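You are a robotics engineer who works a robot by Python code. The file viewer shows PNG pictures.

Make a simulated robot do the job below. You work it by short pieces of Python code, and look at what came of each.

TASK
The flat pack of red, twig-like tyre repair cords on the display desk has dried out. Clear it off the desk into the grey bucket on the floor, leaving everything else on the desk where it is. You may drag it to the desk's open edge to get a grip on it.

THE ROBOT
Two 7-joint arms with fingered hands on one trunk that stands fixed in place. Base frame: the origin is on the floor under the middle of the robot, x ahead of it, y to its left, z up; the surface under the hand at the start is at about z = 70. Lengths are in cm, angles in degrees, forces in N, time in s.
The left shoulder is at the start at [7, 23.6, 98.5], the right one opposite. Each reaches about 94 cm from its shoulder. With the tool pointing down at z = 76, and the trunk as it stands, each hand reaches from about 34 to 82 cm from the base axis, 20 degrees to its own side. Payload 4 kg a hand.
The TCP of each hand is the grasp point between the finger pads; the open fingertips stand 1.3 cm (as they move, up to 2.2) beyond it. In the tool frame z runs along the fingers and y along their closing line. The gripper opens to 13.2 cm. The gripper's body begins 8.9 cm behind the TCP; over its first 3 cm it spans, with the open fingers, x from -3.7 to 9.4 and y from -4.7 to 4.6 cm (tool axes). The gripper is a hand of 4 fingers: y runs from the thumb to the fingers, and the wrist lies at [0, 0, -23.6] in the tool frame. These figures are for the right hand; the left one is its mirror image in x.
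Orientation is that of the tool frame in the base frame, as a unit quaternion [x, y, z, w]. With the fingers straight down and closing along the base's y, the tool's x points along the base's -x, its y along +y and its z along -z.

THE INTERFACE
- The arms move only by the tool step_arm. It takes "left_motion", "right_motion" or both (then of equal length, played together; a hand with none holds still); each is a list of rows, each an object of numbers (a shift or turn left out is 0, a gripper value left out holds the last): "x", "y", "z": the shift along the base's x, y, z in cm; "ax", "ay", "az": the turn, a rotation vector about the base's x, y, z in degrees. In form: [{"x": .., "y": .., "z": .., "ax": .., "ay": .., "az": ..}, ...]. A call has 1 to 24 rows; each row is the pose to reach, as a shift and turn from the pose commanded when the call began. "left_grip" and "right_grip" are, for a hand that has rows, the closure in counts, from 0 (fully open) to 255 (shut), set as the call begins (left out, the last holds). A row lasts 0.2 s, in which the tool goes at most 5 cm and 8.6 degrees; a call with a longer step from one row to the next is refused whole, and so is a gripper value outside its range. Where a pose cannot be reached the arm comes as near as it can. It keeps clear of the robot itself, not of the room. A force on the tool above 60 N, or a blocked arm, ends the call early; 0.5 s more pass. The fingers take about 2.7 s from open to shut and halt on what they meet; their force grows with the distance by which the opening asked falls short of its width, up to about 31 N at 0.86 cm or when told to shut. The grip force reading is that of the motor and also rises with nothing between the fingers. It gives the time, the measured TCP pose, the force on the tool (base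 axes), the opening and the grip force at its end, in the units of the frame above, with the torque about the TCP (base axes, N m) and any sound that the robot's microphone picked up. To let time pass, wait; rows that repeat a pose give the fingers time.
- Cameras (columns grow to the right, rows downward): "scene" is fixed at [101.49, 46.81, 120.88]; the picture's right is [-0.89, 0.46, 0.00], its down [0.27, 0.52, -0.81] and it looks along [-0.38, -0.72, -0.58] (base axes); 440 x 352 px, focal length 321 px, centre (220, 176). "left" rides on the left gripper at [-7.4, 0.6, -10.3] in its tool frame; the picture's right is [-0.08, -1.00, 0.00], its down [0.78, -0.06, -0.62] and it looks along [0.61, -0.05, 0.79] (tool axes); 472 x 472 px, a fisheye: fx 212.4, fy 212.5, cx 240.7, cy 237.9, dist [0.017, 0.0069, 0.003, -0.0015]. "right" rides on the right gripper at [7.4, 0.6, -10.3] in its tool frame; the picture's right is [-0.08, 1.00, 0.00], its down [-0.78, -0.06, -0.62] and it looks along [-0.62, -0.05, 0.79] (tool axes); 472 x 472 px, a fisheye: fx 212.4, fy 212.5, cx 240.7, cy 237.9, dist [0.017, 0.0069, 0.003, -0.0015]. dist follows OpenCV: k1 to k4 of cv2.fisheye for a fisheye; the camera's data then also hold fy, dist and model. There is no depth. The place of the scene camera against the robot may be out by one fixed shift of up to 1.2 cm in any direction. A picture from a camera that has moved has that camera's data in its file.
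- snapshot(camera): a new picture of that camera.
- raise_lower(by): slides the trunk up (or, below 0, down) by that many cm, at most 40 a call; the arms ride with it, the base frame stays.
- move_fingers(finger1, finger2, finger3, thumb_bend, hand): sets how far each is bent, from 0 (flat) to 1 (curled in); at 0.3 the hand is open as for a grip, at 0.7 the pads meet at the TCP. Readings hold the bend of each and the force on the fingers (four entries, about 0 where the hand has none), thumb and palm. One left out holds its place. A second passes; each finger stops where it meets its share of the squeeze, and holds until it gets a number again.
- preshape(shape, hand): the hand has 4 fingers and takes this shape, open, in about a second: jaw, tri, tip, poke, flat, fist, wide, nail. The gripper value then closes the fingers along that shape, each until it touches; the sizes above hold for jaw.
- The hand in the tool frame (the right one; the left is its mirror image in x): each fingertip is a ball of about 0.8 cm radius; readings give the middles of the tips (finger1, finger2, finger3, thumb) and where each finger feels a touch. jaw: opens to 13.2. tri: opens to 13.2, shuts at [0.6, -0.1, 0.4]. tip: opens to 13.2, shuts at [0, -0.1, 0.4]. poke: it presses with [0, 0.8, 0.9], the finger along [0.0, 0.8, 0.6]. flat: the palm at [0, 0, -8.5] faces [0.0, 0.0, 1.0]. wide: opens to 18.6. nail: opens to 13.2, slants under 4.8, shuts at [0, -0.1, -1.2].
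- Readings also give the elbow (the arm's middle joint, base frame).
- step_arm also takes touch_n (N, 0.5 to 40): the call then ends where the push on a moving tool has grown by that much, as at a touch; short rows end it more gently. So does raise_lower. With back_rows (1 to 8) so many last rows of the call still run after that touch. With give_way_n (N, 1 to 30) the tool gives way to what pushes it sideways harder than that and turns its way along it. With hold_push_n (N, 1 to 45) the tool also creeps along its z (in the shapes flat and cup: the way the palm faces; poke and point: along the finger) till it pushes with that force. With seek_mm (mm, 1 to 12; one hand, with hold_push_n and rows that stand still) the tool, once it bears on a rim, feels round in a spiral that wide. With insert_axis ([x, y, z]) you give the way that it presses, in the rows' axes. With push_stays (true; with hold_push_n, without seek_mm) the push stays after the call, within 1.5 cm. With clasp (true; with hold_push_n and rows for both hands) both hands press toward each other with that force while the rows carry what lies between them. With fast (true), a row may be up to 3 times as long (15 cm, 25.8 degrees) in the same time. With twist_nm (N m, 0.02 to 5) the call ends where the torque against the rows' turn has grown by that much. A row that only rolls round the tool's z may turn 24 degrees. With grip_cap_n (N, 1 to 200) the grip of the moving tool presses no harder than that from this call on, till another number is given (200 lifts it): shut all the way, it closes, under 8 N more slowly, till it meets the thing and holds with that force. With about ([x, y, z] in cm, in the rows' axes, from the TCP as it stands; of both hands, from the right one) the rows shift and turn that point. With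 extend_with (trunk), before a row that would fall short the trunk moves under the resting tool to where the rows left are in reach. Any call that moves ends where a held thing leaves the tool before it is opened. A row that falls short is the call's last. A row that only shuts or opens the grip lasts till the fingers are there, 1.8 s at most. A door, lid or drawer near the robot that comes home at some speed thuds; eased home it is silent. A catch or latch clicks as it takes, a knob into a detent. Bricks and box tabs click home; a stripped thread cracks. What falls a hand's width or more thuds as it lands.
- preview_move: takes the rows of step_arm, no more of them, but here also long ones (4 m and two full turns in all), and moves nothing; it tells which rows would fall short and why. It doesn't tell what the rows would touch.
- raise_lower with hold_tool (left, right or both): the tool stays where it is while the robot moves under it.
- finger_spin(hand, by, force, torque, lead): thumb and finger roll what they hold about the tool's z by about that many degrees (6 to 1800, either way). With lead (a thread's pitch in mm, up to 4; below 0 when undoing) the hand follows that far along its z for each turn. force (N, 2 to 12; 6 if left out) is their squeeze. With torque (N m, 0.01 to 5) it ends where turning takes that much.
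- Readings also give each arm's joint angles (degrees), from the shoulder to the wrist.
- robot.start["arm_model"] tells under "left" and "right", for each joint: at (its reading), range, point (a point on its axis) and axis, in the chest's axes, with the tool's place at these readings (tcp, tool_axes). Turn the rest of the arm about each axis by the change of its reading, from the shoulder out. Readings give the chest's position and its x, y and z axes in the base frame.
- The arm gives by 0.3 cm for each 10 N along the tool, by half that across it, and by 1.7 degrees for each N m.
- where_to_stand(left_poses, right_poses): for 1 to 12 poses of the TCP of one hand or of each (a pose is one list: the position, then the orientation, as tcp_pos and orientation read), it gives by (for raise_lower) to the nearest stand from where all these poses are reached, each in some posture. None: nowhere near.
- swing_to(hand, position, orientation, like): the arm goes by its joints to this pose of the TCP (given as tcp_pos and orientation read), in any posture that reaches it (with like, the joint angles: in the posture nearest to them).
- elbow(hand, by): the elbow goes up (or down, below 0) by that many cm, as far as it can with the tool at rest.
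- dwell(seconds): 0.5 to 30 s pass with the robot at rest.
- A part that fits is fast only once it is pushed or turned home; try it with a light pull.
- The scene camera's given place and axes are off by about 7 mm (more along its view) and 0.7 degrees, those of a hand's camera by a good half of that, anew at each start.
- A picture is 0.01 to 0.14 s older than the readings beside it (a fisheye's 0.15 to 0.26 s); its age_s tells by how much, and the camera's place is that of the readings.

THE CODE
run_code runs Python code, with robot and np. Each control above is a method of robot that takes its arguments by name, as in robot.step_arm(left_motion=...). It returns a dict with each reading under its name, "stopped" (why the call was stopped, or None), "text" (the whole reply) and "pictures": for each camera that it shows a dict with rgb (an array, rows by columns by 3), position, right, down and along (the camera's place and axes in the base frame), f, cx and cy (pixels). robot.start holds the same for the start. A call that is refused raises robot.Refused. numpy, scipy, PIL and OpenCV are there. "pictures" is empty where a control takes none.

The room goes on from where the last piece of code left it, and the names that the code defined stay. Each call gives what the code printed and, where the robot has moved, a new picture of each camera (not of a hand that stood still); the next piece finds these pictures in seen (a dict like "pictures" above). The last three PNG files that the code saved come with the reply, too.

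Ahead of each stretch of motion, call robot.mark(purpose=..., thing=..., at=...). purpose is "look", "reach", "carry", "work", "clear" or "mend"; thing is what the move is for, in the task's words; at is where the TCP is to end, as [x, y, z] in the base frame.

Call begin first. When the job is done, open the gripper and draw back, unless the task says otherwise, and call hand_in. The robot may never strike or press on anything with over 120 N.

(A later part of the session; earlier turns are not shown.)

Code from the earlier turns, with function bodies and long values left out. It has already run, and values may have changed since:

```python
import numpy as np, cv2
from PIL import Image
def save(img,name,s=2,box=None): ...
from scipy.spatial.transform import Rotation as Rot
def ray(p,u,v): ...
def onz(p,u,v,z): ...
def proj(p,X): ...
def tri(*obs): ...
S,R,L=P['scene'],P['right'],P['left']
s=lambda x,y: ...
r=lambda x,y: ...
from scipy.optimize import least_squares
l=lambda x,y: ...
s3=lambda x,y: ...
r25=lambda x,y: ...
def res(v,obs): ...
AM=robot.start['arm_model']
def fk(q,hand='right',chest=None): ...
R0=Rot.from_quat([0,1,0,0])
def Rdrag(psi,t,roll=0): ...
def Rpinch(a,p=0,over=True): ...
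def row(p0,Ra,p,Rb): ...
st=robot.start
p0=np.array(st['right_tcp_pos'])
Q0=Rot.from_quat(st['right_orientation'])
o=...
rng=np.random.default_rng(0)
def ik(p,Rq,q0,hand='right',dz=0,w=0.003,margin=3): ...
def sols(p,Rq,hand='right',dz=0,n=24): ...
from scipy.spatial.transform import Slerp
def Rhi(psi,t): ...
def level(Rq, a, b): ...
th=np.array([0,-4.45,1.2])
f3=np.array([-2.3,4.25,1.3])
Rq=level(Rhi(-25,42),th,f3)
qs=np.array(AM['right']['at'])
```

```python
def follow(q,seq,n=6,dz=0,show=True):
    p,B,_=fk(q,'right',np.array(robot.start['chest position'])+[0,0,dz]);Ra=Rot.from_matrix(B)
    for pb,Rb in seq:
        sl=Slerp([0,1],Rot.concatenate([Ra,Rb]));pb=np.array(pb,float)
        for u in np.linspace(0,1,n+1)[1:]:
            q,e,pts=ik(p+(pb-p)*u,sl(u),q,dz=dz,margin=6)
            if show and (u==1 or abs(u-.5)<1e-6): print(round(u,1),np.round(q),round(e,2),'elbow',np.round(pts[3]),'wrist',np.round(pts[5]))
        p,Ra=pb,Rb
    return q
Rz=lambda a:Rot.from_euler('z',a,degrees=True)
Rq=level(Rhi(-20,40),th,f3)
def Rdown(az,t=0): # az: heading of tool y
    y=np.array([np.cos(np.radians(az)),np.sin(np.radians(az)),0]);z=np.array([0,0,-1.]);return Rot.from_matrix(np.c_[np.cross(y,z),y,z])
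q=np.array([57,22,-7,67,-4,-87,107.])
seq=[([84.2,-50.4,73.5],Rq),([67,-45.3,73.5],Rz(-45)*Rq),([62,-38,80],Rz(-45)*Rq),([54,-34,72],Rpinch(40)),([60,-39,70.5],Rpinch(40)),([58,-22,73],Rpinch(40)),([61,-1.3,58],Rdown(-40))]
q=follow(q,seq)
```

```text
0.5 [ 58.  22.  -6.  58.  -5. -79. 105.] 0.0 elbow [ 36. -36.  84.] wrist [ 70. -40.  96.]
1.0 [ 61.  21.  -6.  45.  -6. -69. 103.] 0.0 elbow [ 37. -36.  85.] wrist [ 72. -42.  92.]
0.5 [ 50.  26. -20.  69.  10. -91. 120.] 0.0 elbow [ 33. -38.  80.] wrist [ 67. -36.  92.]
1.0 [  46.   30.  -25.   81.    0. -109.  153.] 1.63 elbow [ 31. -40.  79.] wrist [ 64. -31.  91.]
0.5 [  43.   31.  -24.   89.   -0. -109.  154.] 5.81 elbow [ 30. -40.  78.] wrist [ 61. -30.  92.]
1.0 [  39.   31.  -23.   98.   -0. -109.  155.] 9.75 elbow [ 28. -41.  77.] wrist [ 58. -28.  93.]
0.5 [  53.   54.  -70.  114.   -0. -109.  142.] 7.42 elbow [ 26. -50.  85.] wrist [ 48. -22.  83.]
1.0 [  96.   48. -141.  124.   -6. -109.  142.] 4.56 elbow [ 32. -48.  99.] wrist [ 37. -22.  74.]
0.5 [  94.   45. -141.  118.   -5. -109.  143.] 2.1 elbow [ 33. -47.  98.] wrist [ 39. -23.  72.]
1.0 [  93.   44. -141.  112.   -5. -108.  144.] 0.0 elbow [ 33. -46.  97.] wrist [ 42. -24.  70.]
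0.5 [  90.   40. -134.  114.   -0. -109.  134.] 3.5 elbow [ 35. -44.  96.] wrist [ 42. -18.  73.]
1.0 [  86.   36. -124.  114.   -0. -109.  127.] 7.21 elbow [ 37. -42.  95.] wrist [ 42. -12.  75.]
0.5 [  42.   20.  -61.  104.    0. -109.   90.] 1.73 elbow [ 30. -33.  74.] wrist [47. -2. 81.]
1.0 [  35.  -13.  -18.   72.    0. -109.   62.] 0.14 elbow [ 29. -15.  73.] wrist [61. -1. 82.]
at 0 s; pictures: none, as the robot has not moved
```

```python
def ik3(p,Rq,j3,q0,dz=0):
    lo,hi=np.array(AM['right']['range']).T; ch=np.array(robot.start['chest position'])+[0,0,dz];Rm=Rq.as_matrix()
    idx=[0,1,3,4,5,6]
    def full(v): q=np.zeros(7);q[idx]=v;q[2]=j3;return q
    def f(v):
        a,B,_=fk(full(v),'right',ch); return np.r_[a-p,30*Rot.from_matrix(B@Rm.T).as_rotvec()]
    s=least_squares(f,np.array(q0)[idx],max_nfev=50); q=full(s.x)
    return q,np.linalg.norm(s.fun),fk(q,'right',ch)[2],np.minimum(q-lo,hi-q).min()
def scan(p,Rq,q0,dz=0,js=(-15,0,15,30,45),js2=(-30,-50,-80,-110,-135)):
    out=[]
    for J in (js,js2):
        q=q0
        for j in J:
            q,e,pts,m=ik3(np.array(p,float),Rq,j,q,dz); out.append((j,q,e,pts[3],m))
    for j,q,e,el,m in sorted(out,key=lambda a:a[0]): print('   ',np.round(q),'err',round(e,1),'elbow',np.round(el),'margin',round(m))
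Rq=level(Rhi(-10,40),th,f3)
print('start',Rq.apply([0,0,1]));scan([84.2,-50.4,73.5],Rq,[61,21,-6,45,-6,-69,103])
print('end');scan([70,-45,73.5],Rz(-38)*Rq,[50,26,-20,69,10,-91,130])
print('pinch');scan([63,-38.5,70.5],Rpinch(40),[10,3,-17,97,60,-12,-10],js=(-15,0,10),js2=(-25,-35,-45))
```

```text
start [ 0.58 -0.24 -0.78]
    [ 102.   30. -135.   39.  -39.   10.  211.] err 0.0 elbow [ 38. -39. 103.] margin -39
    [  95.   32. -110.   33.  -48.   -1.  193.] err 0.0 elbow [ 38. -40. 100.] margin -21
    [ 87.  33. -80.  29. -53. -18. 173.] err 0.0 elbow [ 38. -40.  97.] margin -1
    [ 78.  33. -50.  31. -51. -37. 154.] err 0.0 elbow [ 37. -41.  94.] margin 18
    [ 71.  32. -30.  35. -46. -49. 140.] err 0.0 elbow [ 37. -41.  91.] margin 32
    [ 65.  29. -15.  40. -37. -59. 125.] err 0.0 elbow [ 36. -40.  88.] margin 38
    [ 60.  22.   0.  46. -18. -67. 100.] err 0.0 elbow [ 36. -37.  85.] margin 44
    [ 62.  11.  15.  44.  24. -65.  51.] err 0.0 elbow [ 38. -31.  85.] margin 34
    [ 70.   6.  30.  37.  42. -54.  25.] err 0.0 elbow [ 40. -29.  89.] margin 29
    [ 76.   4.  45.  33.  49. -42.  10.] err 0.0 elbow [ 41. -28.  92.] margin 27
end
    [  91.   27. -135.   46.  125. -171.   73.] err 0.0 elbow [ 39. -37.  97.] margin -56
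    [  84.   31. -110.   52.  116. -151.   67.] err 0.0 elbow [ 38. -39.  94.] margin -36
    [  71.   33.  -80.   60.  104. -128.   66.] err 0.0 elbow [ 36. -40.  89.] margin -20
    [  56.   32.  -50.   73.   72. -108.   85.] err 0.0 elbow [ 33. -40.  83.] margin 7
    [  46.   31.  -30.   83.   27. -103.  118.] err 0.0 elbow [ 31. -40.  79.] margin 12
    [  43.   27.  -15.   84.  -14. -103.  146.] err 0.0 elbow [ 30. -39.  77.] margin 12
    [  48.   19.    0.   75.  -66. -107.  184.] err 0.0 elbow [ 33. -35.  79.] margin -12
    [  55.   11.   15.   63.  -98. -121.  206.] err 0.0 elbow [ 36. -31.  81.] margin -34
    [  59.    4.   30.   57. -109. -136.  208.] err 0.0 elbow [ 38. -28.  83.] margin -36
    [  63.   -1.   45.   52. -117. -151.  206.] err 0.0 elbow [ 39. -25.  85.] margin -36
pinch
    [ 17.  27. -45.  99.  83. -31.   2.] err 0.0 elbow [ 18. -37.  68.] margin 1
    [ 11.  21. -35. 100.  75. -25.  -1.] err 0.0 elbow [ 16. -34.  67.] margin 9
    [  7.  14. -25. 102.  67. -19.  -5.] err 0.0 elbow [ 14. -31.  65.] margin 17
    [  4.   5. -15. 103.  57. -14. -10.] err 0.0 elbow [ 12. -26.  64.] margin 27
    [  2. -10.   0. 105.  40.  -6. -19.] err 0.0 elbow [ 11. -17.  64.] margin 13
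    [  3. -20.  10. 106.  28.  -3. -25.] err 0.0 elbow [ 12. -12.  66.] margin 3
at 0 s; pictures: none, as the robot has not moved
```

```python
th=np.array([0,-3.5,1.2]);f3=np.array([-2.3,3.3,1.3])
Rq=level(Rhi(0,40),th,f3);d=Rq.apply(th-f3);zz=Rq.apply([0,0,1])
print(zz,np.degrees(np.arctan2(zz[1],zz[0])),np.degrees(np.arctan2(d[1],d[0])),np.linalg.norm(d))
ch=np.array(robot.start['chest position'])+[0,0,8]
q1,e,pts=ik(np.array([80,-49,83.]),Rq,np.array([57,22,-7,60,-10,-80,100.]),dz=8);print(q1,e)
for u in np.linspace(0,1,7):
    a,B,pts=fk(qs+(q1-qs)*u,'right',ch);print(round(u,2),a,'z',B[:,2],'elbow',pts[3])
seq=[([84.2,-50.4,73.5],Rq),([70,-44.5,73.5],Rz(-33)*Rq),([67,-42,77],Slerp([0,1],Rot.concatenate([Rz(-33)*Rq,Rpinch(42)]))(.2)),([57,-34,72],Rpinch(42)),([63,-39.5,70.5],Rpinch(42)),([60,-24,73],Rpinch(42,10)),([61,-1.3,60],Rdown(-40))]
q=follow(q1,seq,dz=8)
```

```text
[ 0.6  -0.16 -0.78] -15.296893125134316 75.98260456087084 7.179136438319029
[ 51.21  18.86  13.67  63.36 -25.81 -77.39  89.87] 0.001106198979327369
0.0 [ 39.4  -42.55  99.17] z [ 0. -0. -1.] elbow [ 10.26 -48.71 130.47]
0.17 [ 51.38 -47.83 103.04] z [ 0.51  0.1  -0.85] elbow [  7.95 -55.15 121.34]
0.33 [ 60.08 -55.85 108.11] z [ 0.85  0.05 -0.53] elbow [  8.89 -58.17 110.76]
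0.5 [ 65.41 -64.93 108.81] z [ 0.95 -0.15 -0.28] elbow [ 13.11 -57.45 100.68]
0.67 [ 69.93 -69.85 102.39] z [ 0.89 -0.35 -0.28] elbow [ 19.8  -53.07  92.9 ]
0.83 [ 75.41 -65.09  91.7 ] z [ 0.78 -0.37 -0.51] elbow [ 27.49 -45.49  88.67]
1.0 [ 80. -49.  83.] z [ 0.6  -0.16 -0.78] elbow [ 34.32 -35.54  88.41]
0.5 [ 52.  21.   9.  53. -22. -68.  88.] 0.0 elbow [ 34. -36.  89.] wrist [ 68. -46.  97.]
1.0 [ 57.  21.   5.  38. -16. -56.  85.] 0.0 elbow [ 36. -36.  91.] wrist [ 70. -47.  92.]
0.5 [ 39.  20.  -1.  70.  -3. -74.  99.] 0.0 elbow [ 30. -35.  83.] wrist [ 65. -40.  92.]
1.0 [ 32.  27. -16.  85.  11. -89. 115.] 0.0 elbow [ 26. -38.  81.] wrist [ 60. -33.  92.]
0.5 [ 33.  33. -26.  91.  11. -93. 117.] 0.0 elbow [ 26. -41.  83.] wrist [ 58. -30.  92.]
1.0 [ 35.  38. -35.  97.   9. -97. 120.] 0.0 elbow [ 25. -44.  85.] wrist [ 56. -28.  93.]
0.5 [  56.   49.  -84.  105.  -10. -104.  145.] 0.0 elbow [ 28. -48.  93.] wrist [ 48. -20.  82.]
1.0 [  83.   37. -139.  106.   -0. -109.  143.] 3.18 elbow [ 35. -43. 100.] wrist [ 41. -20.  73.]
0.5 [  81.   36. -138.  100.   -0. -109.  144.] 0.36 elbow [ 36. -42. 100.] wrist [ 43. -21.  71.]
1.0 [  81.   36. -139.   94.    0. -103.  144.] 0.0 elbow [ 35. -43.  99.] wrist [ 45. -24.  70.]
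0.5 [  77.   35. -127.  101.    1. -109.  135.] 0.01 elbow [ 36. -42.  98.] wrist [ 44. -16.  74.]
1.0 [  72.   33. -115.  104.   -0. -109.  127.] 2.56 elbow [ 36. -40.  96.] wrist [ 44. -10.  77.]
0.5 [  38.   19.  -61.   96.    5. -104.   87.] 0.0 elbow [ 29. -32.  81.] wrist [49. -3. 85.]
1.0 [  33.  -13.  -19.   66.    2. -101.   61.] 0.0 elbow [ 28. -15.  80.] wrist [61. -1. 84.]
at 0 s; pictures: none, as the robot has not moved
```

```python
def show(o,keys=('tcp_pos','orientation','ft_force','wrist_torque','width','grip_force','finger forces','fingertips','joint angles','elbow')):
    print('t',o.get('time'),'stopped',o.get('stopped'),'chest',o.get('chest position'))
    for k in keys: print(' ',k,o.get('right_'+k))
    for k in o:
        if 'touch' in k or 'sound' in k: print(' ',k,o[k])
robot.mark(purpose='reach',thing='pack of red tyre repair cords',at=[80,-49,83])
o=robot.raise_lower(by=8);show(o,('tcp_pos',))
o=robot.swing_to(hand='right',position=[80,-49,83],orientation=Rq.as_quat().tolist(),like=[52,21,5,63,-15,-79,98]);show(o)
print(o['text'])
```

```text
t 1.5 stopped None chest [0.23, -0.17, 106.49]
  tcp_pos [39.85, -42.65, 98.68]
t 7.1 stopped None chest [0.47, -0.12, 106.62]
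  tcp_pos [79.93, -48.93, 82.98]
  orientation [0.943, 0.035, 0.315, 0.1]
  ft_force [0.1, 0.1, 0.0]
  wrist_torque [0.02, 0.01, 0.02]
  width 13.19
  grip_force 0.0
  finger forces [0.1, 0.0, 0.1, 0.1, 0.0, 0.1]
  fingertips [[2.27, 7.39, 0.51], [-0.01, 7.4, 0.47], [-2.3, 7.4, 0.48], [-0.01, -7.52, 0.41]]
  joint angles [50.3, 17.9, 14.6, 65.5, -23.2, -78.6, 87.0]
  elbow [34.41, -34.73, 88.06]
time: 7.1
left_tcp_pos: [55.78, -1.03, 107.27]
left_orientation: [0.0, 1.0, 0.002, -0.001]
left_ft_force: [0.0, 0.5, -0.4]
left_wrist_torque: [-0.01, -0.01, 0.0]
left_width: 13.17
left_grip_force: 0.1
left_shape: jaw
left_bend: [0.3, 0.3, 0.3, 0.3]
left_finger forces: [0.1, 0.0, 0.0, 0.0, 0.0, 0.0]
left_fingertips: [[-2.27, 7.39, 0.48], [0.02, 7.34, 0.55], [2.37, 7.42, 0.51], [0.06, -7.52, 0.37]]
left_joint angles: [142.7, -12.6, -134.4, 57.5, -81.6, 71.5, -127.1]
left_elbow: [28.97, 13.62, 131.92]
right_tcp_pos: [79.93, -48.93, 82.98]
right_orientation: [0.943, 0.035, 0.315, 0.1]
right_ft_force: [0.1, 0.1, 0.0]
right_wrist_torque: [0.02, 0.01, 0.02]
right_width: 13.19
right_grip_force: 0.0
right_shape: jaw
right_bend: [0.3, 0.3, 0.3, 0.3]
right_finger forces: [0.1, 0.0, 0.1, 0.1, 0.0, 0.1]
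right_fingertips: [[2.27, 7.39, 0.51], [-0.01, 7.4, 0.47], [-2.3, 7.4, 0.48], [-0.01, -7.52, 0.41]]
right_joint angles: [50.3, 17.9, 14.6, 65.5, -23.2, -78.6, 87.0]
right_elbow: [34.41, -34.73, 88.06]
trunk travel left (down, up): [-54.4, 39.6]
chest position: [0.47, -0.12, 106.62]
chest axes: [[1.0, 0.0, -0.004], [0.0, 1.0, 0.0016], [0.004, -0.0016, 1.0]]
at 7 s; pictures: scene, right, left
```

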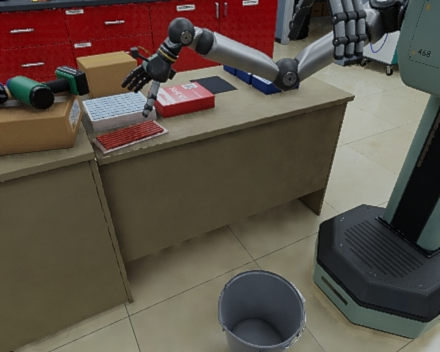

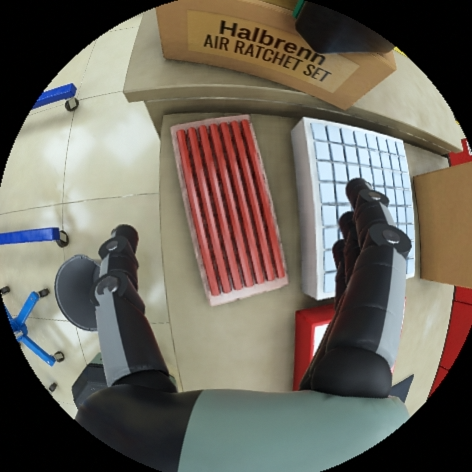

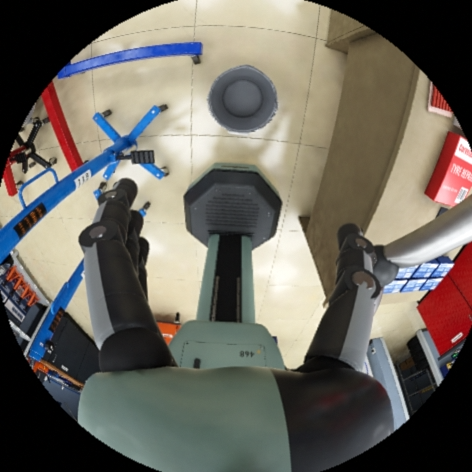

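```python
H1=seen['right'];S1=seen['scene'];L1=seen['left']
print({k:v for k,v in H1.items() if k!='rgb'})
save(H1['rgb'],'r.png',5,(130,90,340,330))
save(S1['rgb'],'s.png',4,(70,0,370,180))
```

```text
{'position': array([ 79.83, -46.88,  95.38]), 'right': array([-0.06, -0.98,  0.16]), 'down': array([-1.  ,  0.06,  0.01]), 'along': array([-0.02, -0.16, -0.99]), 'f': 212.4, 'cx': 240.7, 'cy': 237.9, 'fy': 212.5, 'dist': array([ 0.02,  0.01,  0.  , -0.  ]), 'model': 'fisheye', 'age_s': 0.233}
at 7 s; pictures: r.png, s.png
```

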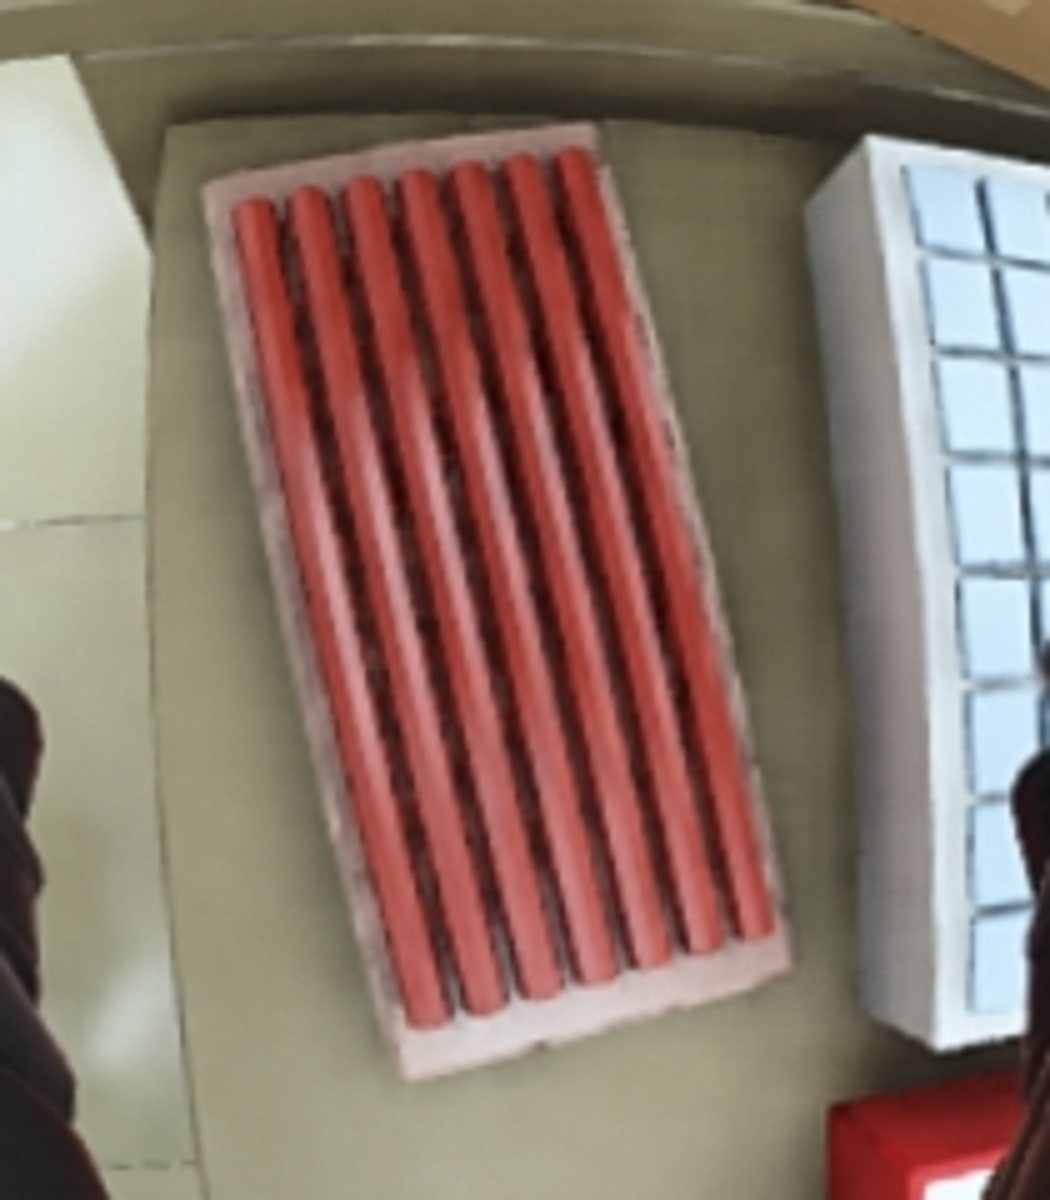

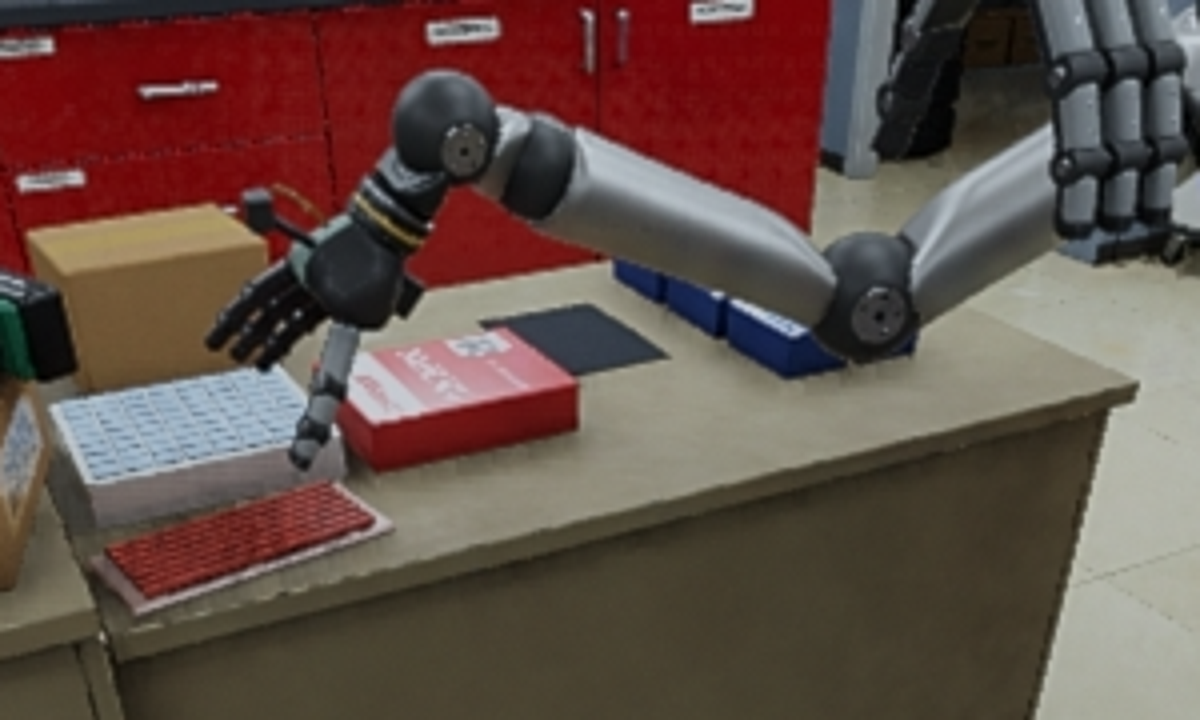

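```python
h=lambda x,y:(H1,130+x/5,90+y/5)
print('near-open',tri(h(408,1082),r(695,218)),tri(h(408,1082),s(988,468)))
print('near-in',tri(h(793,968),r(290,275)))
print('far-open',tri(h(203,186),r(900,642)),tri(h(203,186),s(340,690)))
print('cord1 near',tri(h(428,1025),r(665,285)),'cord7 near',tri(h(755,938),r(352,325)))
print('white top near',tri(h(937,1050),r(170,358)),'far',tri(h(868,135),r(378,745)))
for z in (70,70.3):
    C=np.array([onz(*h(*q),z) for q in [(408,1082),(793,968),(595,122),(203,186)]]);print(C,C.mean(0),[np.linalg.norm(C[i]-C[i-1]).round(2) for i in range(4)])
print('edge',[onz(*h(*q),70) for q in [(166,128),(146,500),(160,800),(200,1190)]])
cn=[(428,1020),(487,1008),(543,992),(597,977),(650,960),(704,945),(755,932)];cf=[(254,207),(310,195),(364,184),(419,177),(472,168),(523,161),(573,155)]
N=np.array([onz(*h(*q),70.9) for q in cn]);F=np.array([onz(*h(*q),70.9) for q in cf]);print(N,F,(N+F).mean(0)/2,np.degrees(np.arctan2(*(F-N).mean(0)[[1,0]])))
for n,t in zip('123T',o['right_fingertips']):
    X=np.array(o['right_tcp_pos'])+Rot.from_quat(o['right_orientation']).apply(t);print(n,X,(proj(S1,X)-[70,0])*4,proj(H1,X))
```

```text
near-open (array([ 71.42, -47.33,  70.89]), [0.36, 0.36]) (array([ 71.43, -47.02,  69.61]), [0.39, 0.39])
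near-in (array([ 73.17, -57.37,  70.78]), [0.56, 0.56])
far-open (array([ 93.28, -43.47,  71.39]), [0.48, 0.48]) (array([ 94.27, -42.67,  69.61]), [0.14, 0.14])
cord1 near (array([ 73.  , -48.05,  71.64]), [0.51, 0.51]) cord7 near (array([ 74.27, -56.  ,  71.56]), [0.49, 0.49])
white top near (array([ 71.64, -59.46,  74.3 ]), [0.44, 0.44]) far (array([ 94.03, -59.78,  74.07]), [0.54, 0.54])
[[ 71.16 -46.98  70.  ]
 [ 73.06 -57.07  70.  ]
 [ 96.1  -53.23  70.  ]
 [ 94.2  -42.77  70.  ]] [ 83.63 -50.01  70.  ] [np.float64(23.42), np.float64(10.27), np.float64(23.35), np.float64(10.63)]
[[ 71.26 -46.97  70.3 ]
 [ 73.14 -56.95  70.3 ]
 [ 95.9  -53.15  70.3 ]
 [ 94.03 -42.82  70.3 ]] [ 83.59 -49.97  70.3 ] [np.float64(23.15), np.float64(10.15), np.float64(23.08), np.float64(10.5)]
edge [array([ 96.13, -41.68,  70.  ]), array([ 85.75, -41.48,  70.  ]), array([ 78.51, -41.53,  70.  ]), array([ 68.57, -41.41,  70.  ])]
[[ 72.98 -47.57  70.9 ]
 [ 73.15 -48.99  70.9 ]
 [ 73.42 -50.35  70.9 ]
 [ 73.65 -51.68  70.9 ]
 [ 73.94 -53.    70.9 ]
 [ 74.17 -54.38  70.9 ]
 [ 74.35 -55.72  70.9 ]] [[ 92.98 -44.23  70.9 ]
 [ 93.25 -45.62  70.9 ]
 [ 93.52 -46.97  70.9 ]
 [ 93.7  -48.36  70.9 ]
 [ 93.97 -49.71  70.9 ]
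 [ 94.2  -51.02  70.9 ]
 [ 94.44 -52.34  70.9 ]] [ 83.69 -50.    70.9 ] 9.478661189147918
1 [ 82.07 -55.95  85.47] [214.81 329.18] [360.37 190.2 ]
2 [ 80.23 -56.24  84.17] [239.58 340.25] [353.33 221.96]
3 [ 78.4  -56.54  82.81] [263.39 351.56] [345.8  248.42]
T [ 80.15 -41.65  81.07] [299.48 443.  ] [130.41 236.23]
at 7 s; pictures: none, as the robot has not moved
```

```python
def overlay(p,o,name,box,s=8,extra=()):
    im=np.array(Image.fromarray(p['rgb'].astype(np.uint8)).crop(box).resize(((box[2]-box[0])*s,(box[3]-box[1])*s),Image.BICUBIC))
    im=(255*(im/255.)**0.6).astype(np.uint8)
    for t in o['right_fingertips']:
        X=np.array(o['right_tcp_pos'])+Rot.from_quat(o['right_orientation']).apply(t)
        v=X-np.array(p['position']);v/=np.linalg.norm(v);a=np.cross(v,[1,0,0.3]);a/=np.linalg.norm(a);b=np.cross(v,a)
        pts=np.array([(proj(p,X+0.8*(a*np.cos(w)+b*np.sin(w)))-box[:2])*s for w in np.linspace(0,6.28,30)])
        cv2.polylines(im,[pts.astype(np.int32)],True,(0,255,0),1)
    for poly in extra:
        pts=np.array([(proj(p,X)-box[:2])*s for X in poly]);cv2.polylines(im,[pts.astype(np.int32)],False,(0,255,255),1)
    Image.fromarray(im).save(name)
o1=o
overlay(H1,o,'a.png',(90,205,170,285),10);overlay(H1,o,'b.png',(315,165,405,275),10);overlay(S1,o,'c.png',(110,60,170,125),14)
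```

```text
at 7 s; pictures: a.png, b.png, c.png
```

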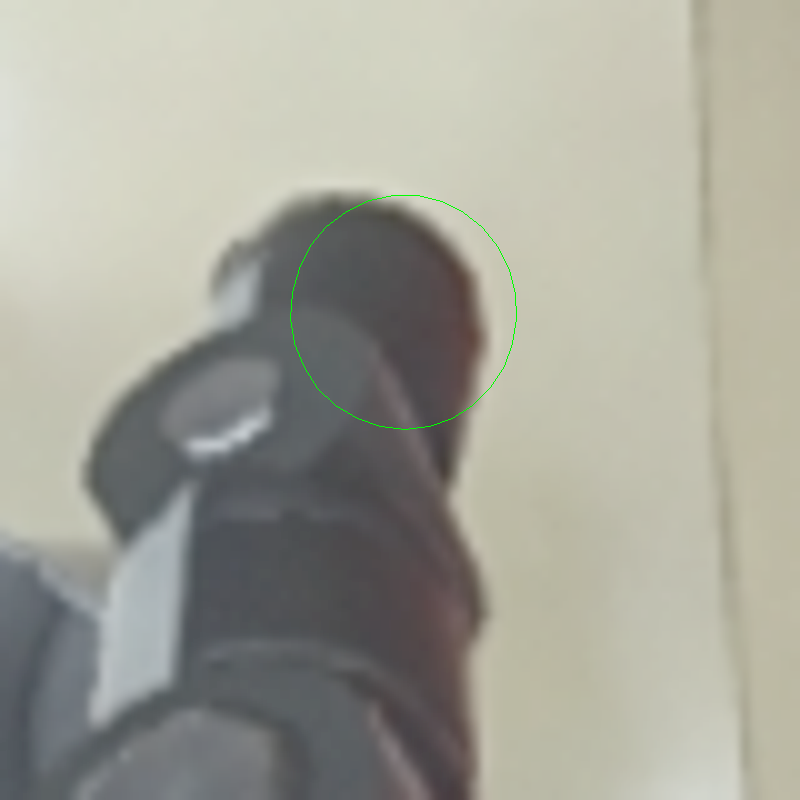

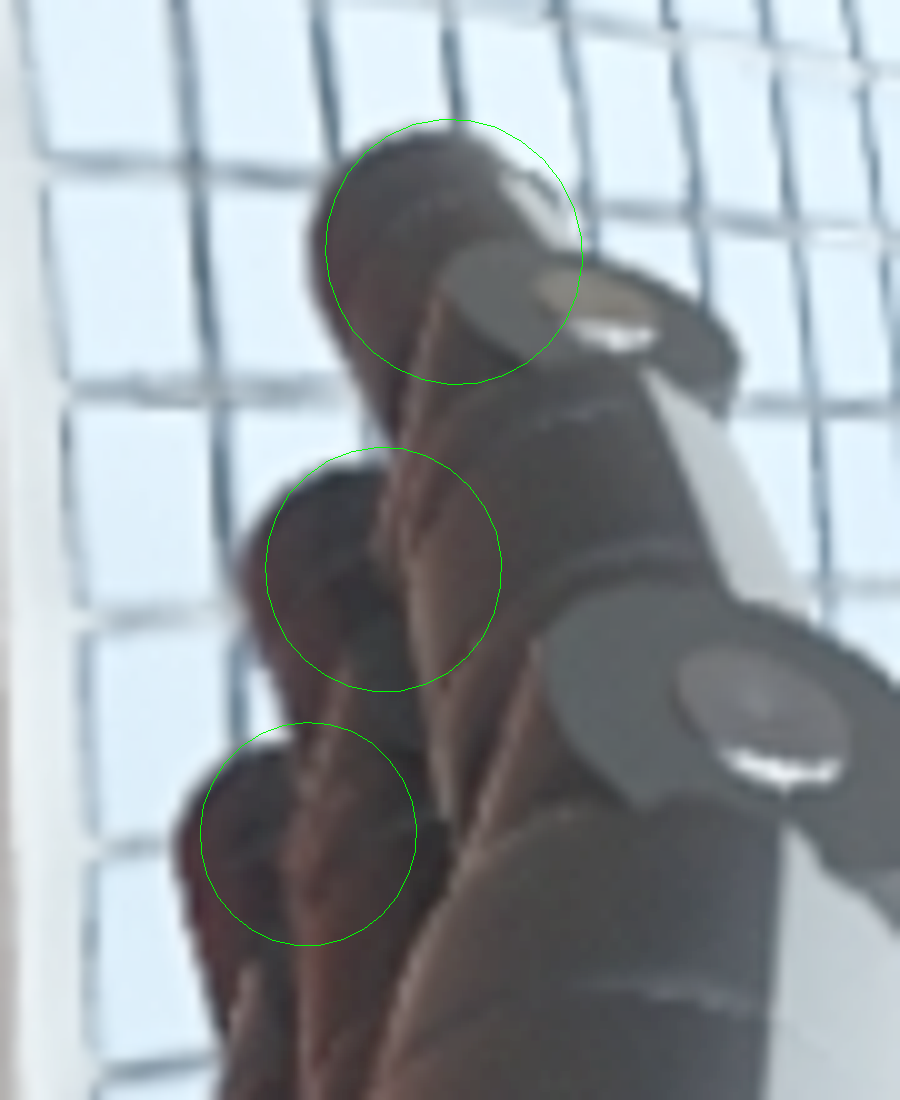

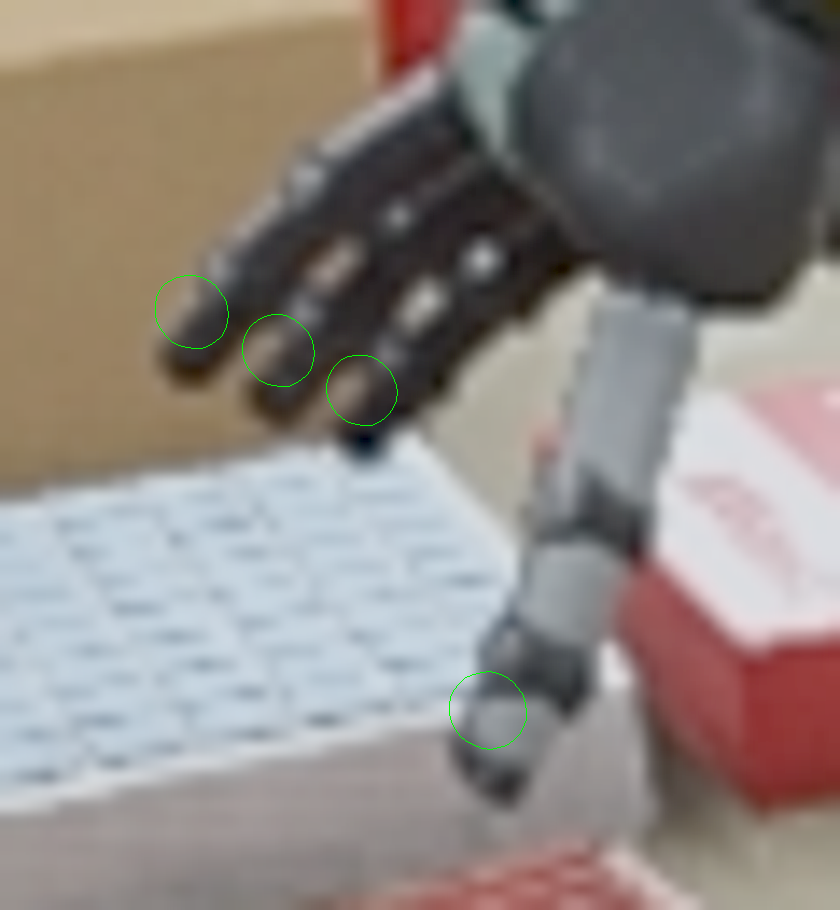

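```python
def corr(p,v):
    A=np.c_[p['right'],p['down'],p['along']];q=dict(p);q['position']=np.array(p['position'])+A@v[:3]
    B=A@Rot.from_rotvec(np.radians(v[3:6])).as_matrix();q['right'],q['down'],q['along']=B.T;return q
pts_obs={
 'NO':[h(408,1082),r(695,218),s(988,468)],'NI':[h(793,968),r(290,275)],'FO':[h(203,186),r(900,642),s(340,690)],'FI':[h(595,122),s(222,548)],
 'wtn':[h(937,1050),r(170,358),s(850,232)],'wtf':[h(868,135),r(378,745),s(220,362)],'wbf':[h(806,205),r(395,650),s(245,470)],
 'rtop':[r(160,322),s(935,212)],'rbot':[r(210,160),s(945,332),h(828,1105)],'c1n':[h(428,1027),r(665,278),s(935,440)],'c7n':[h(755,940),r(352,316),s(822,348)]}
tips=[np.array(o1['right_tcp_pos'])+Rot.from_quat(o1['right_orientation']).apply(t) for t in o1['right_fingertips']]
known=[(H1,tips[0],proj(H1,tips[0])+[-1.8,1.0]),(H1,tips[1],proj(H1,tips[1])+[-2.3,1.4]),(H1,tips[2],proj(H1,tips[2])+[-2.5,1.8]),(H1,tips[3],proj(H1,tips[3])+[-4.2,0.8]),
 (S1,tips[0],proj(S1,tips[0])+[0,2.8]),(S1,tips[1],proj(S1,tips[1])+[0,2.7]),(S1,tips[2],proj(S1,tips[2])+[0.2,2.5]),(S1,tips[3],proj(S1,tips[3])+[0.5,3.5])]
names=list(pts_obs);X0=np.array([tri(*pts_obs[n])[0] for n in names])
def cc(p,v): return corr(p,v[:6] if p.get('model')=='fisheye' else v[6:12])
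def f(v):
    X=v[12:].reshape(-1,3);e=[v[:3]/.25,v[3:6]/.25,v[6:9]/.5,v[9:12]/.4]
    for n,x in zip(names,X):
        for p,u,w in pts_obs[n]: e.append((proj(cc(p,v),x)-[u,w])/.7)
    for p,x,uv in known: e.append((proj(cc(p,v),x)-uv)/.8)
    return np.concatenate(e)
sol=least_squares(f,np.r_[np.zeros(12),X0.ravel()],loss='soft_l1');V=sol.x[:12];print(V,np.sqrt(np.mean(sol.fun**2)))
for n,x in zip(names,sol.x[12:].reshape(-1,3)):print(n,x)
Hc=cc(H1,V);Rc=cc(R,V);Sc=cc(S,V)
hc=lambda x,y:(Hc,130+x/5,90+y/5)
print('edge',[onz(*hc(*q),70) for q in [(166,128),(146,500),(160,800),(200,1190)]],onz(Rc,160+90.8,270,70),onz(Rc,598/2.5,108,70),onz(Sc,190,136,70))
N=np.array([onz(*hc(*q),71.1) for q in cn]);F=np.array([onz(*hc(*q),71.1) for q in cf]);print((N+F).mean(0)/2,np.degrees(np.arctan2(*(F-N).mean(0)[[1,0]])),np.linalg.norm(N[0]-N[-1])/6)
```

```text
[ 0.13 -0.05  0.15  0.17  0.47 -0.17 -0.03 -0.37 -0.15  0.22 -0.01  0.21] 0.49905238048917455
NO [ 71.5  -47.32  70.5 ]
NI [ 73.34 -57.24  70.56]
FO [ 93.99 -43.16  70.38]
FI [ 95.71 -53.34  70.67]
wtn [ 71.84 -59.36  74.18]
wtf [ 93.93 -59.4   74.14]
wbf [ 93.84 -59.27  70.37]
rtop [ 69.12 -58.54  74.95]
rbot [ 69.29 -58.33  70.21]
c1n [ 73.03 -47.94  71.25]
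c7n [ 74.36 -55.93  71.28]
edge [array([ 96.11, -42.01,  70.  ]), array([ 85.78, -41.85,  70.  ]), array([ 78.59, -41.93,  70.  ]), array([ 68.72, -41.85,  70.  ])] [ 65.07 -41.93  70.  ] [ 33.97 -42.06  70.  ] [ 66.28 -41.75  70.  ]
[ 83.74 -50.3   71.1 ] 9.673810086115688 1.361589070444581
at 7 s; pictures: none, as the robot has not moved
```

```python
cmd={'p':np.array([80,-49,83.]),'R':Rq}
def path(way,n=None,vmax=4.0,wmax=7.0,ease=True):
    # way: list of (pos,Rot) after the commanded pose -> rows
    ps=[cmd['p']]+[np.array(w[0],float) for w in way];Rs=[cmd['R']]+[w[1] for w in way]
    c=[max(np.linalg.norm(ps[i+1]-ps[i])/vmax,np.degrees((Rs[i+1]*Rs[i].inv()).magnitude())/wmax,1e-3) for i in range(len(way))]
    T=np.r_[0,np.cumsum(c)]; n=n or int(np.ceil(T[-1]*(1.25 if ease else 1)))
    u=np.arange(1,n+1)/n
    if ease: u=0.6*u+0.4*(3*u**2-2*u**3)
    from scipy.interpolate import PchipInterpolator
    Pf=PchipInterpolator(T,np.array(ps));sl=Slerp(T,Rot.concatenate(Rs))
    return [row(cmd['p'],cmd['R'],Pf(min(t,T[-1])),sl(min(t,T[-1]))) for t in u*T[-1]]
def go(way,n=None,vmax=4.0,wmax=7.0,ease=True,**kw):
    rows=path(way,n,vmax,wmax,ease);o=robot.step_arm(right_motion=rows,**kw)
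    if o['stopped']: cmd['p']=np.array(o['right_tcp_pos']);cmd['R']=Rot.from_quat(o['right_orientation'])
    else: cmd['p']=np.array(way[-1][0],float);cmd['R']=way[-1][1]
    return o
def tipsW(o): return np.array(o['right_tcp_pos'])+Rot.from_quat(o['right_orientation']).apply(np.array(o['right_fingertips']))
Cp=np.array([83.7,-50.3,0])
tc=Cp+[0,0,74.6]-Rq.apply((th+f3)/2);print(tc)
pv=robot.preview_move(right_motion=[row(cmd['p'],cmd['R'],*w) for w in [(tc,Rq),(tc-[0,0,3],Rq),([70,-44,73.7],Rz(-35)*Rq)]]);print(pv['text'])
robot.mark(purpose='reach',thing='pack of red tyre repair cords',at=tc.tolist())
o=go([(tc,Rq)],n=8,right_grip=152);show(o);print(tipsW(o))
```

```text
[ 83.87 -50.04  76.27]
every row is in reach
right fingertips at the last pose, as now bent (base frame): [[67.8, -51.0, 76.2], [66.1, -50.2, 74.9], [64.4, -49.4, 73.5], [74.3, -38.2, 71.8]]
t 9.2 stopped None chest [0.49, -0.13, 106.62]
  tcp_pos [83.86, -50.07, 76.29]
  orientation [0.943, 0.036, 0.316, 0.099]
  ft_force [-0.9, 0.0, 0.4]
  wrist_torque [0.0, -0.01, 0.01]
  width 5.08
  grip_force 0.0
  finger forces [0.0, 0.1, 0.0, 0.1, 0.0, 0.0]
  fingertips [[2.32, 3.23, 0.51], [-0.03, 3.19, 0.51], [-2.33, 3.2, 0.55], [0.04, -3.52, 0.29]]
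  joint angles [54.6, 20.1, 7.7, 46.3, -16.4, -63.2, 83.9]
  elbow [35.2, -35.89, 90.0]
[[ 86.04 -53.01  77.93]
 [ 84.16 -53.28  76.54]
 [ 82.35 -53.59  75.16]
 [ 84.05 -46.67  75.35]]
at 9 s; pictures: scene, right
```

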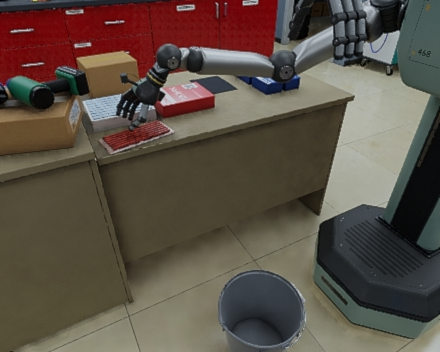

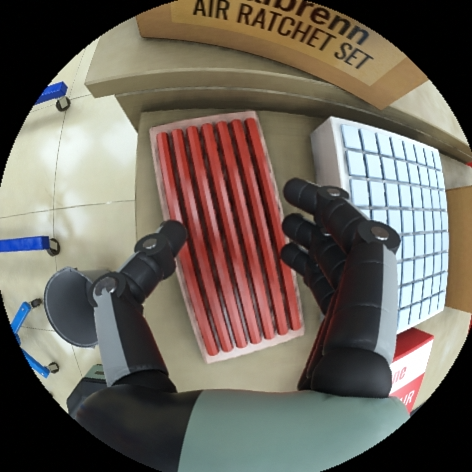

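```python
o2=o;H2=cc(seen['right'],V);S2=cc(seen['scene'],V)
def packpoly(c,ang,z=70.45,hl=11.45,hw=5.15):
    u=np.array([np.cos(np.radians(ang)),np.sin(np.radians(ang)),0]);w=np.array([-u[1],u[0],0]);c=np.array([c[0],c[1],z])
    cs=[c+a*hl*u+b*hw*w for a,b in [(-1,1),(-1,-1),(1,-1),(1,1),(-1,1)]]
    return np.concatenate([np.linspace(cs[i],cs[i+1],12) for i in range(4)])
edge=np.linspace([50,-41.9,70.2],[96,-41.9,70.2],40)
T=tipsW(o);drop=[np.linspace(t,[t[0],t[1],71.2],5) for t in T[2:]]
overlay(H2,o,'a.png',(110,90,360,380),4,[packpoly(Cp,9.7),edge]+drop)
overlay(S2,o,'b.png',(70,60,220,175),8,[packpoly(Cp,9.7),edge])
```

```text
at 9 s; pictures: a.png, b.png
```

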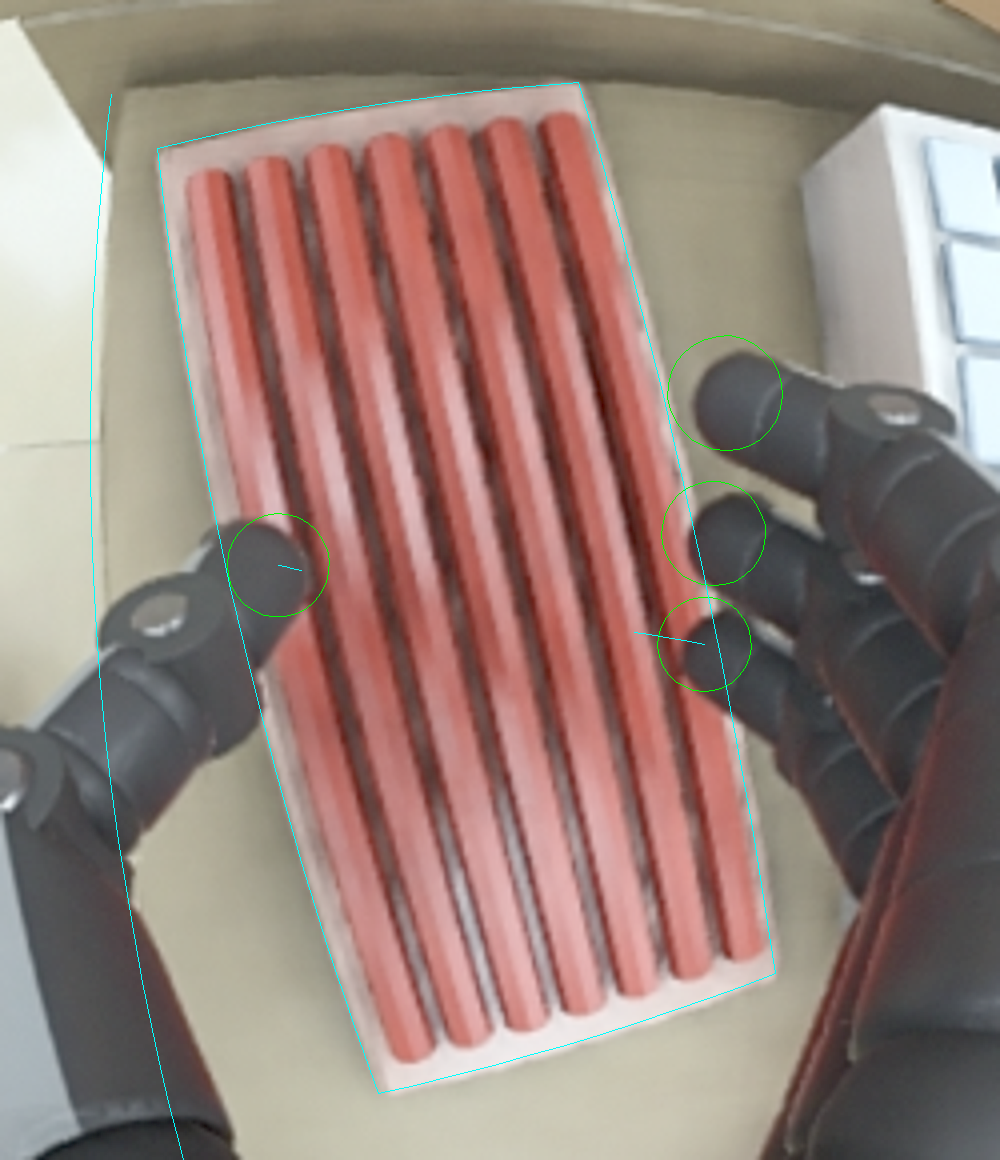

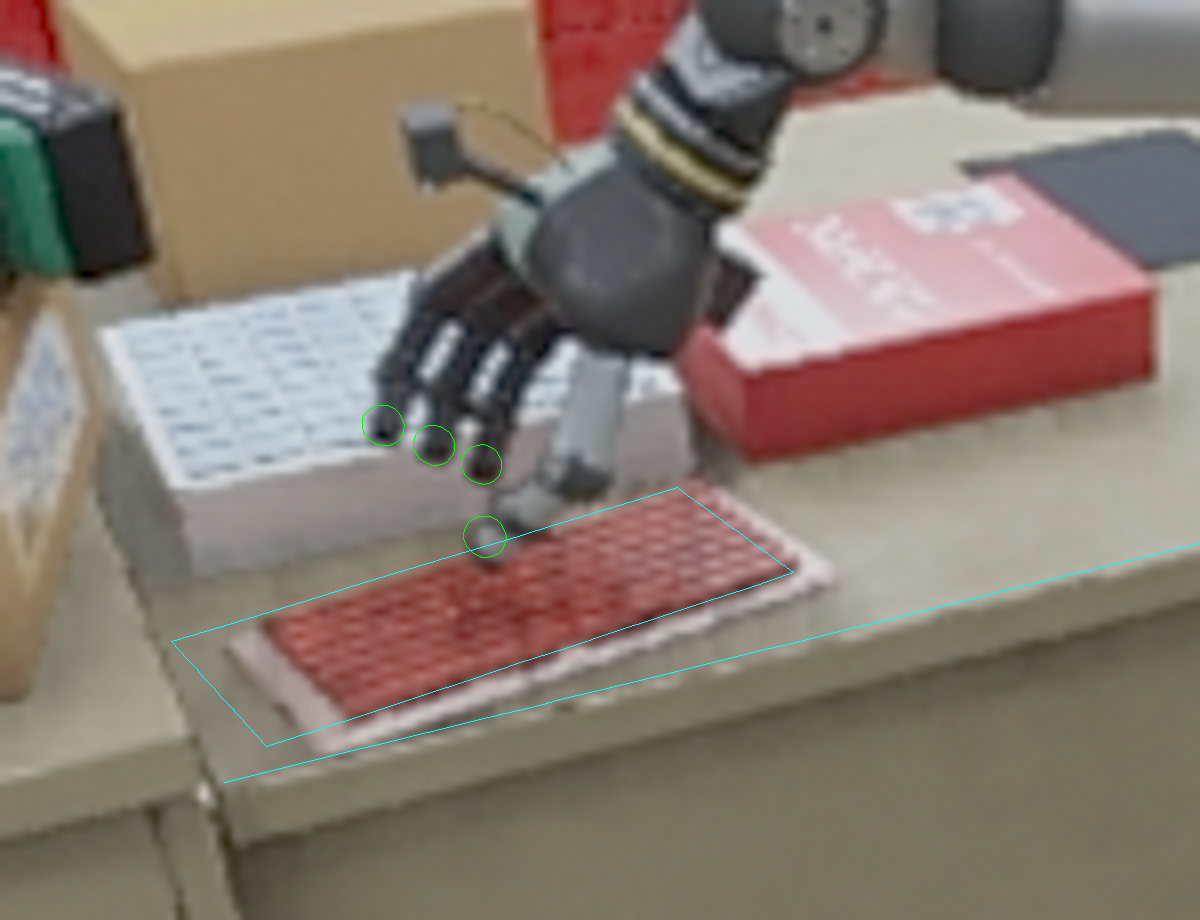

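```python
print(seen['right']['age_s'],seen['scene']['age_s'])
print(o['text'])
a=robot.snapshot(camera='right');b=robot.snapshot(camera='scene')
print(a['text'][:300])
H3=cc(a['pictures']['right'],V);S3=cc(b['pictures']['scene'],V)
overlay(H3,o,'a.png',(110,90,360,400),4,[packpoly(Cp,9.7),edge]+drop)
overlay(S3,o,'b.png',(70,60,220,175),8,[packpoly(Cp,9.7),edge])
overlay(cc(S1,V),o1,'c.png',(70,60,220,175),8,[packpoly(Cp,9.7),edge])
```

```text
0.24 0.106
time: 9.2
left_tcp_pos: [55.79, -1.04, 107.28]
left_orientation: [0.0, 1.0, 0.002, -0.001]
left_ft_force: [0.0, -0.3, 0.0]
left_wrist_torque: [-0.03, -0.03, 0.02]
left_width: 13.17
left_grip_force: 0.0
left_shape: jaw
left_bend: [0.3, 0.3, 0.3, 0.3]
left_finger forces: [0.0, 0.0, 0.1, 0.0, 0.0, 0.0]
left_fingertips: [[-2.27, 7.39, 0.48], [0.02, 7.34, 0.55], [2.37, 7.42, 0.51], [0.06, -7.52, 0.37]]
left_joint angles: [142.7, -12.6, -134.3, 57.6, -81.7, 71.5, -127.1]
left_elbow: [28.97, 13.62, 131.92]
right_tcp_pos: [83.86, -50.07, 76.29]
right_orientation: [0.943, 0.036, 0.316, 0.099]
right_ft_force: [-0.9, 0.0, 0.4]
right_wrist_torque: [0.0, -0.01, 0.01]
right_width: 5.08
right_grip_force: 0.0
right_shape: jaw
right_bend: [0.56, 0.56, 0.56, 0.54]
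right_finger forces: [0.0, 0.1, 0.0, 0.1, 0.0, 0.0]
right_fingertips: [[2.32, 3.23, 0.51], [-0.03, 3.19, 0.51], [-2.33, 3.2, 0.55], [0.04, -3.52, 0.29]]
right_joint angles: [54.6, 20.1, 7.7, 46.3, -16.4, -63.2, 83.9]
right_elbow: [35.2, -35.89, 90.0]
right joints allow a turn about the tool's z of: [250.0, -360.0]
trunk travel left (down, up): [-54.4, 39.6]
chest position: [0.49, -0.13, 106.62]
chest axes: [[1.0, 0.0, -0.0042], [0.0, 1.0, 0.0017], [0.0042, -0.0017, 1.0]]
taken
at 9 s; pictures: a.png, b.png, c.png
```

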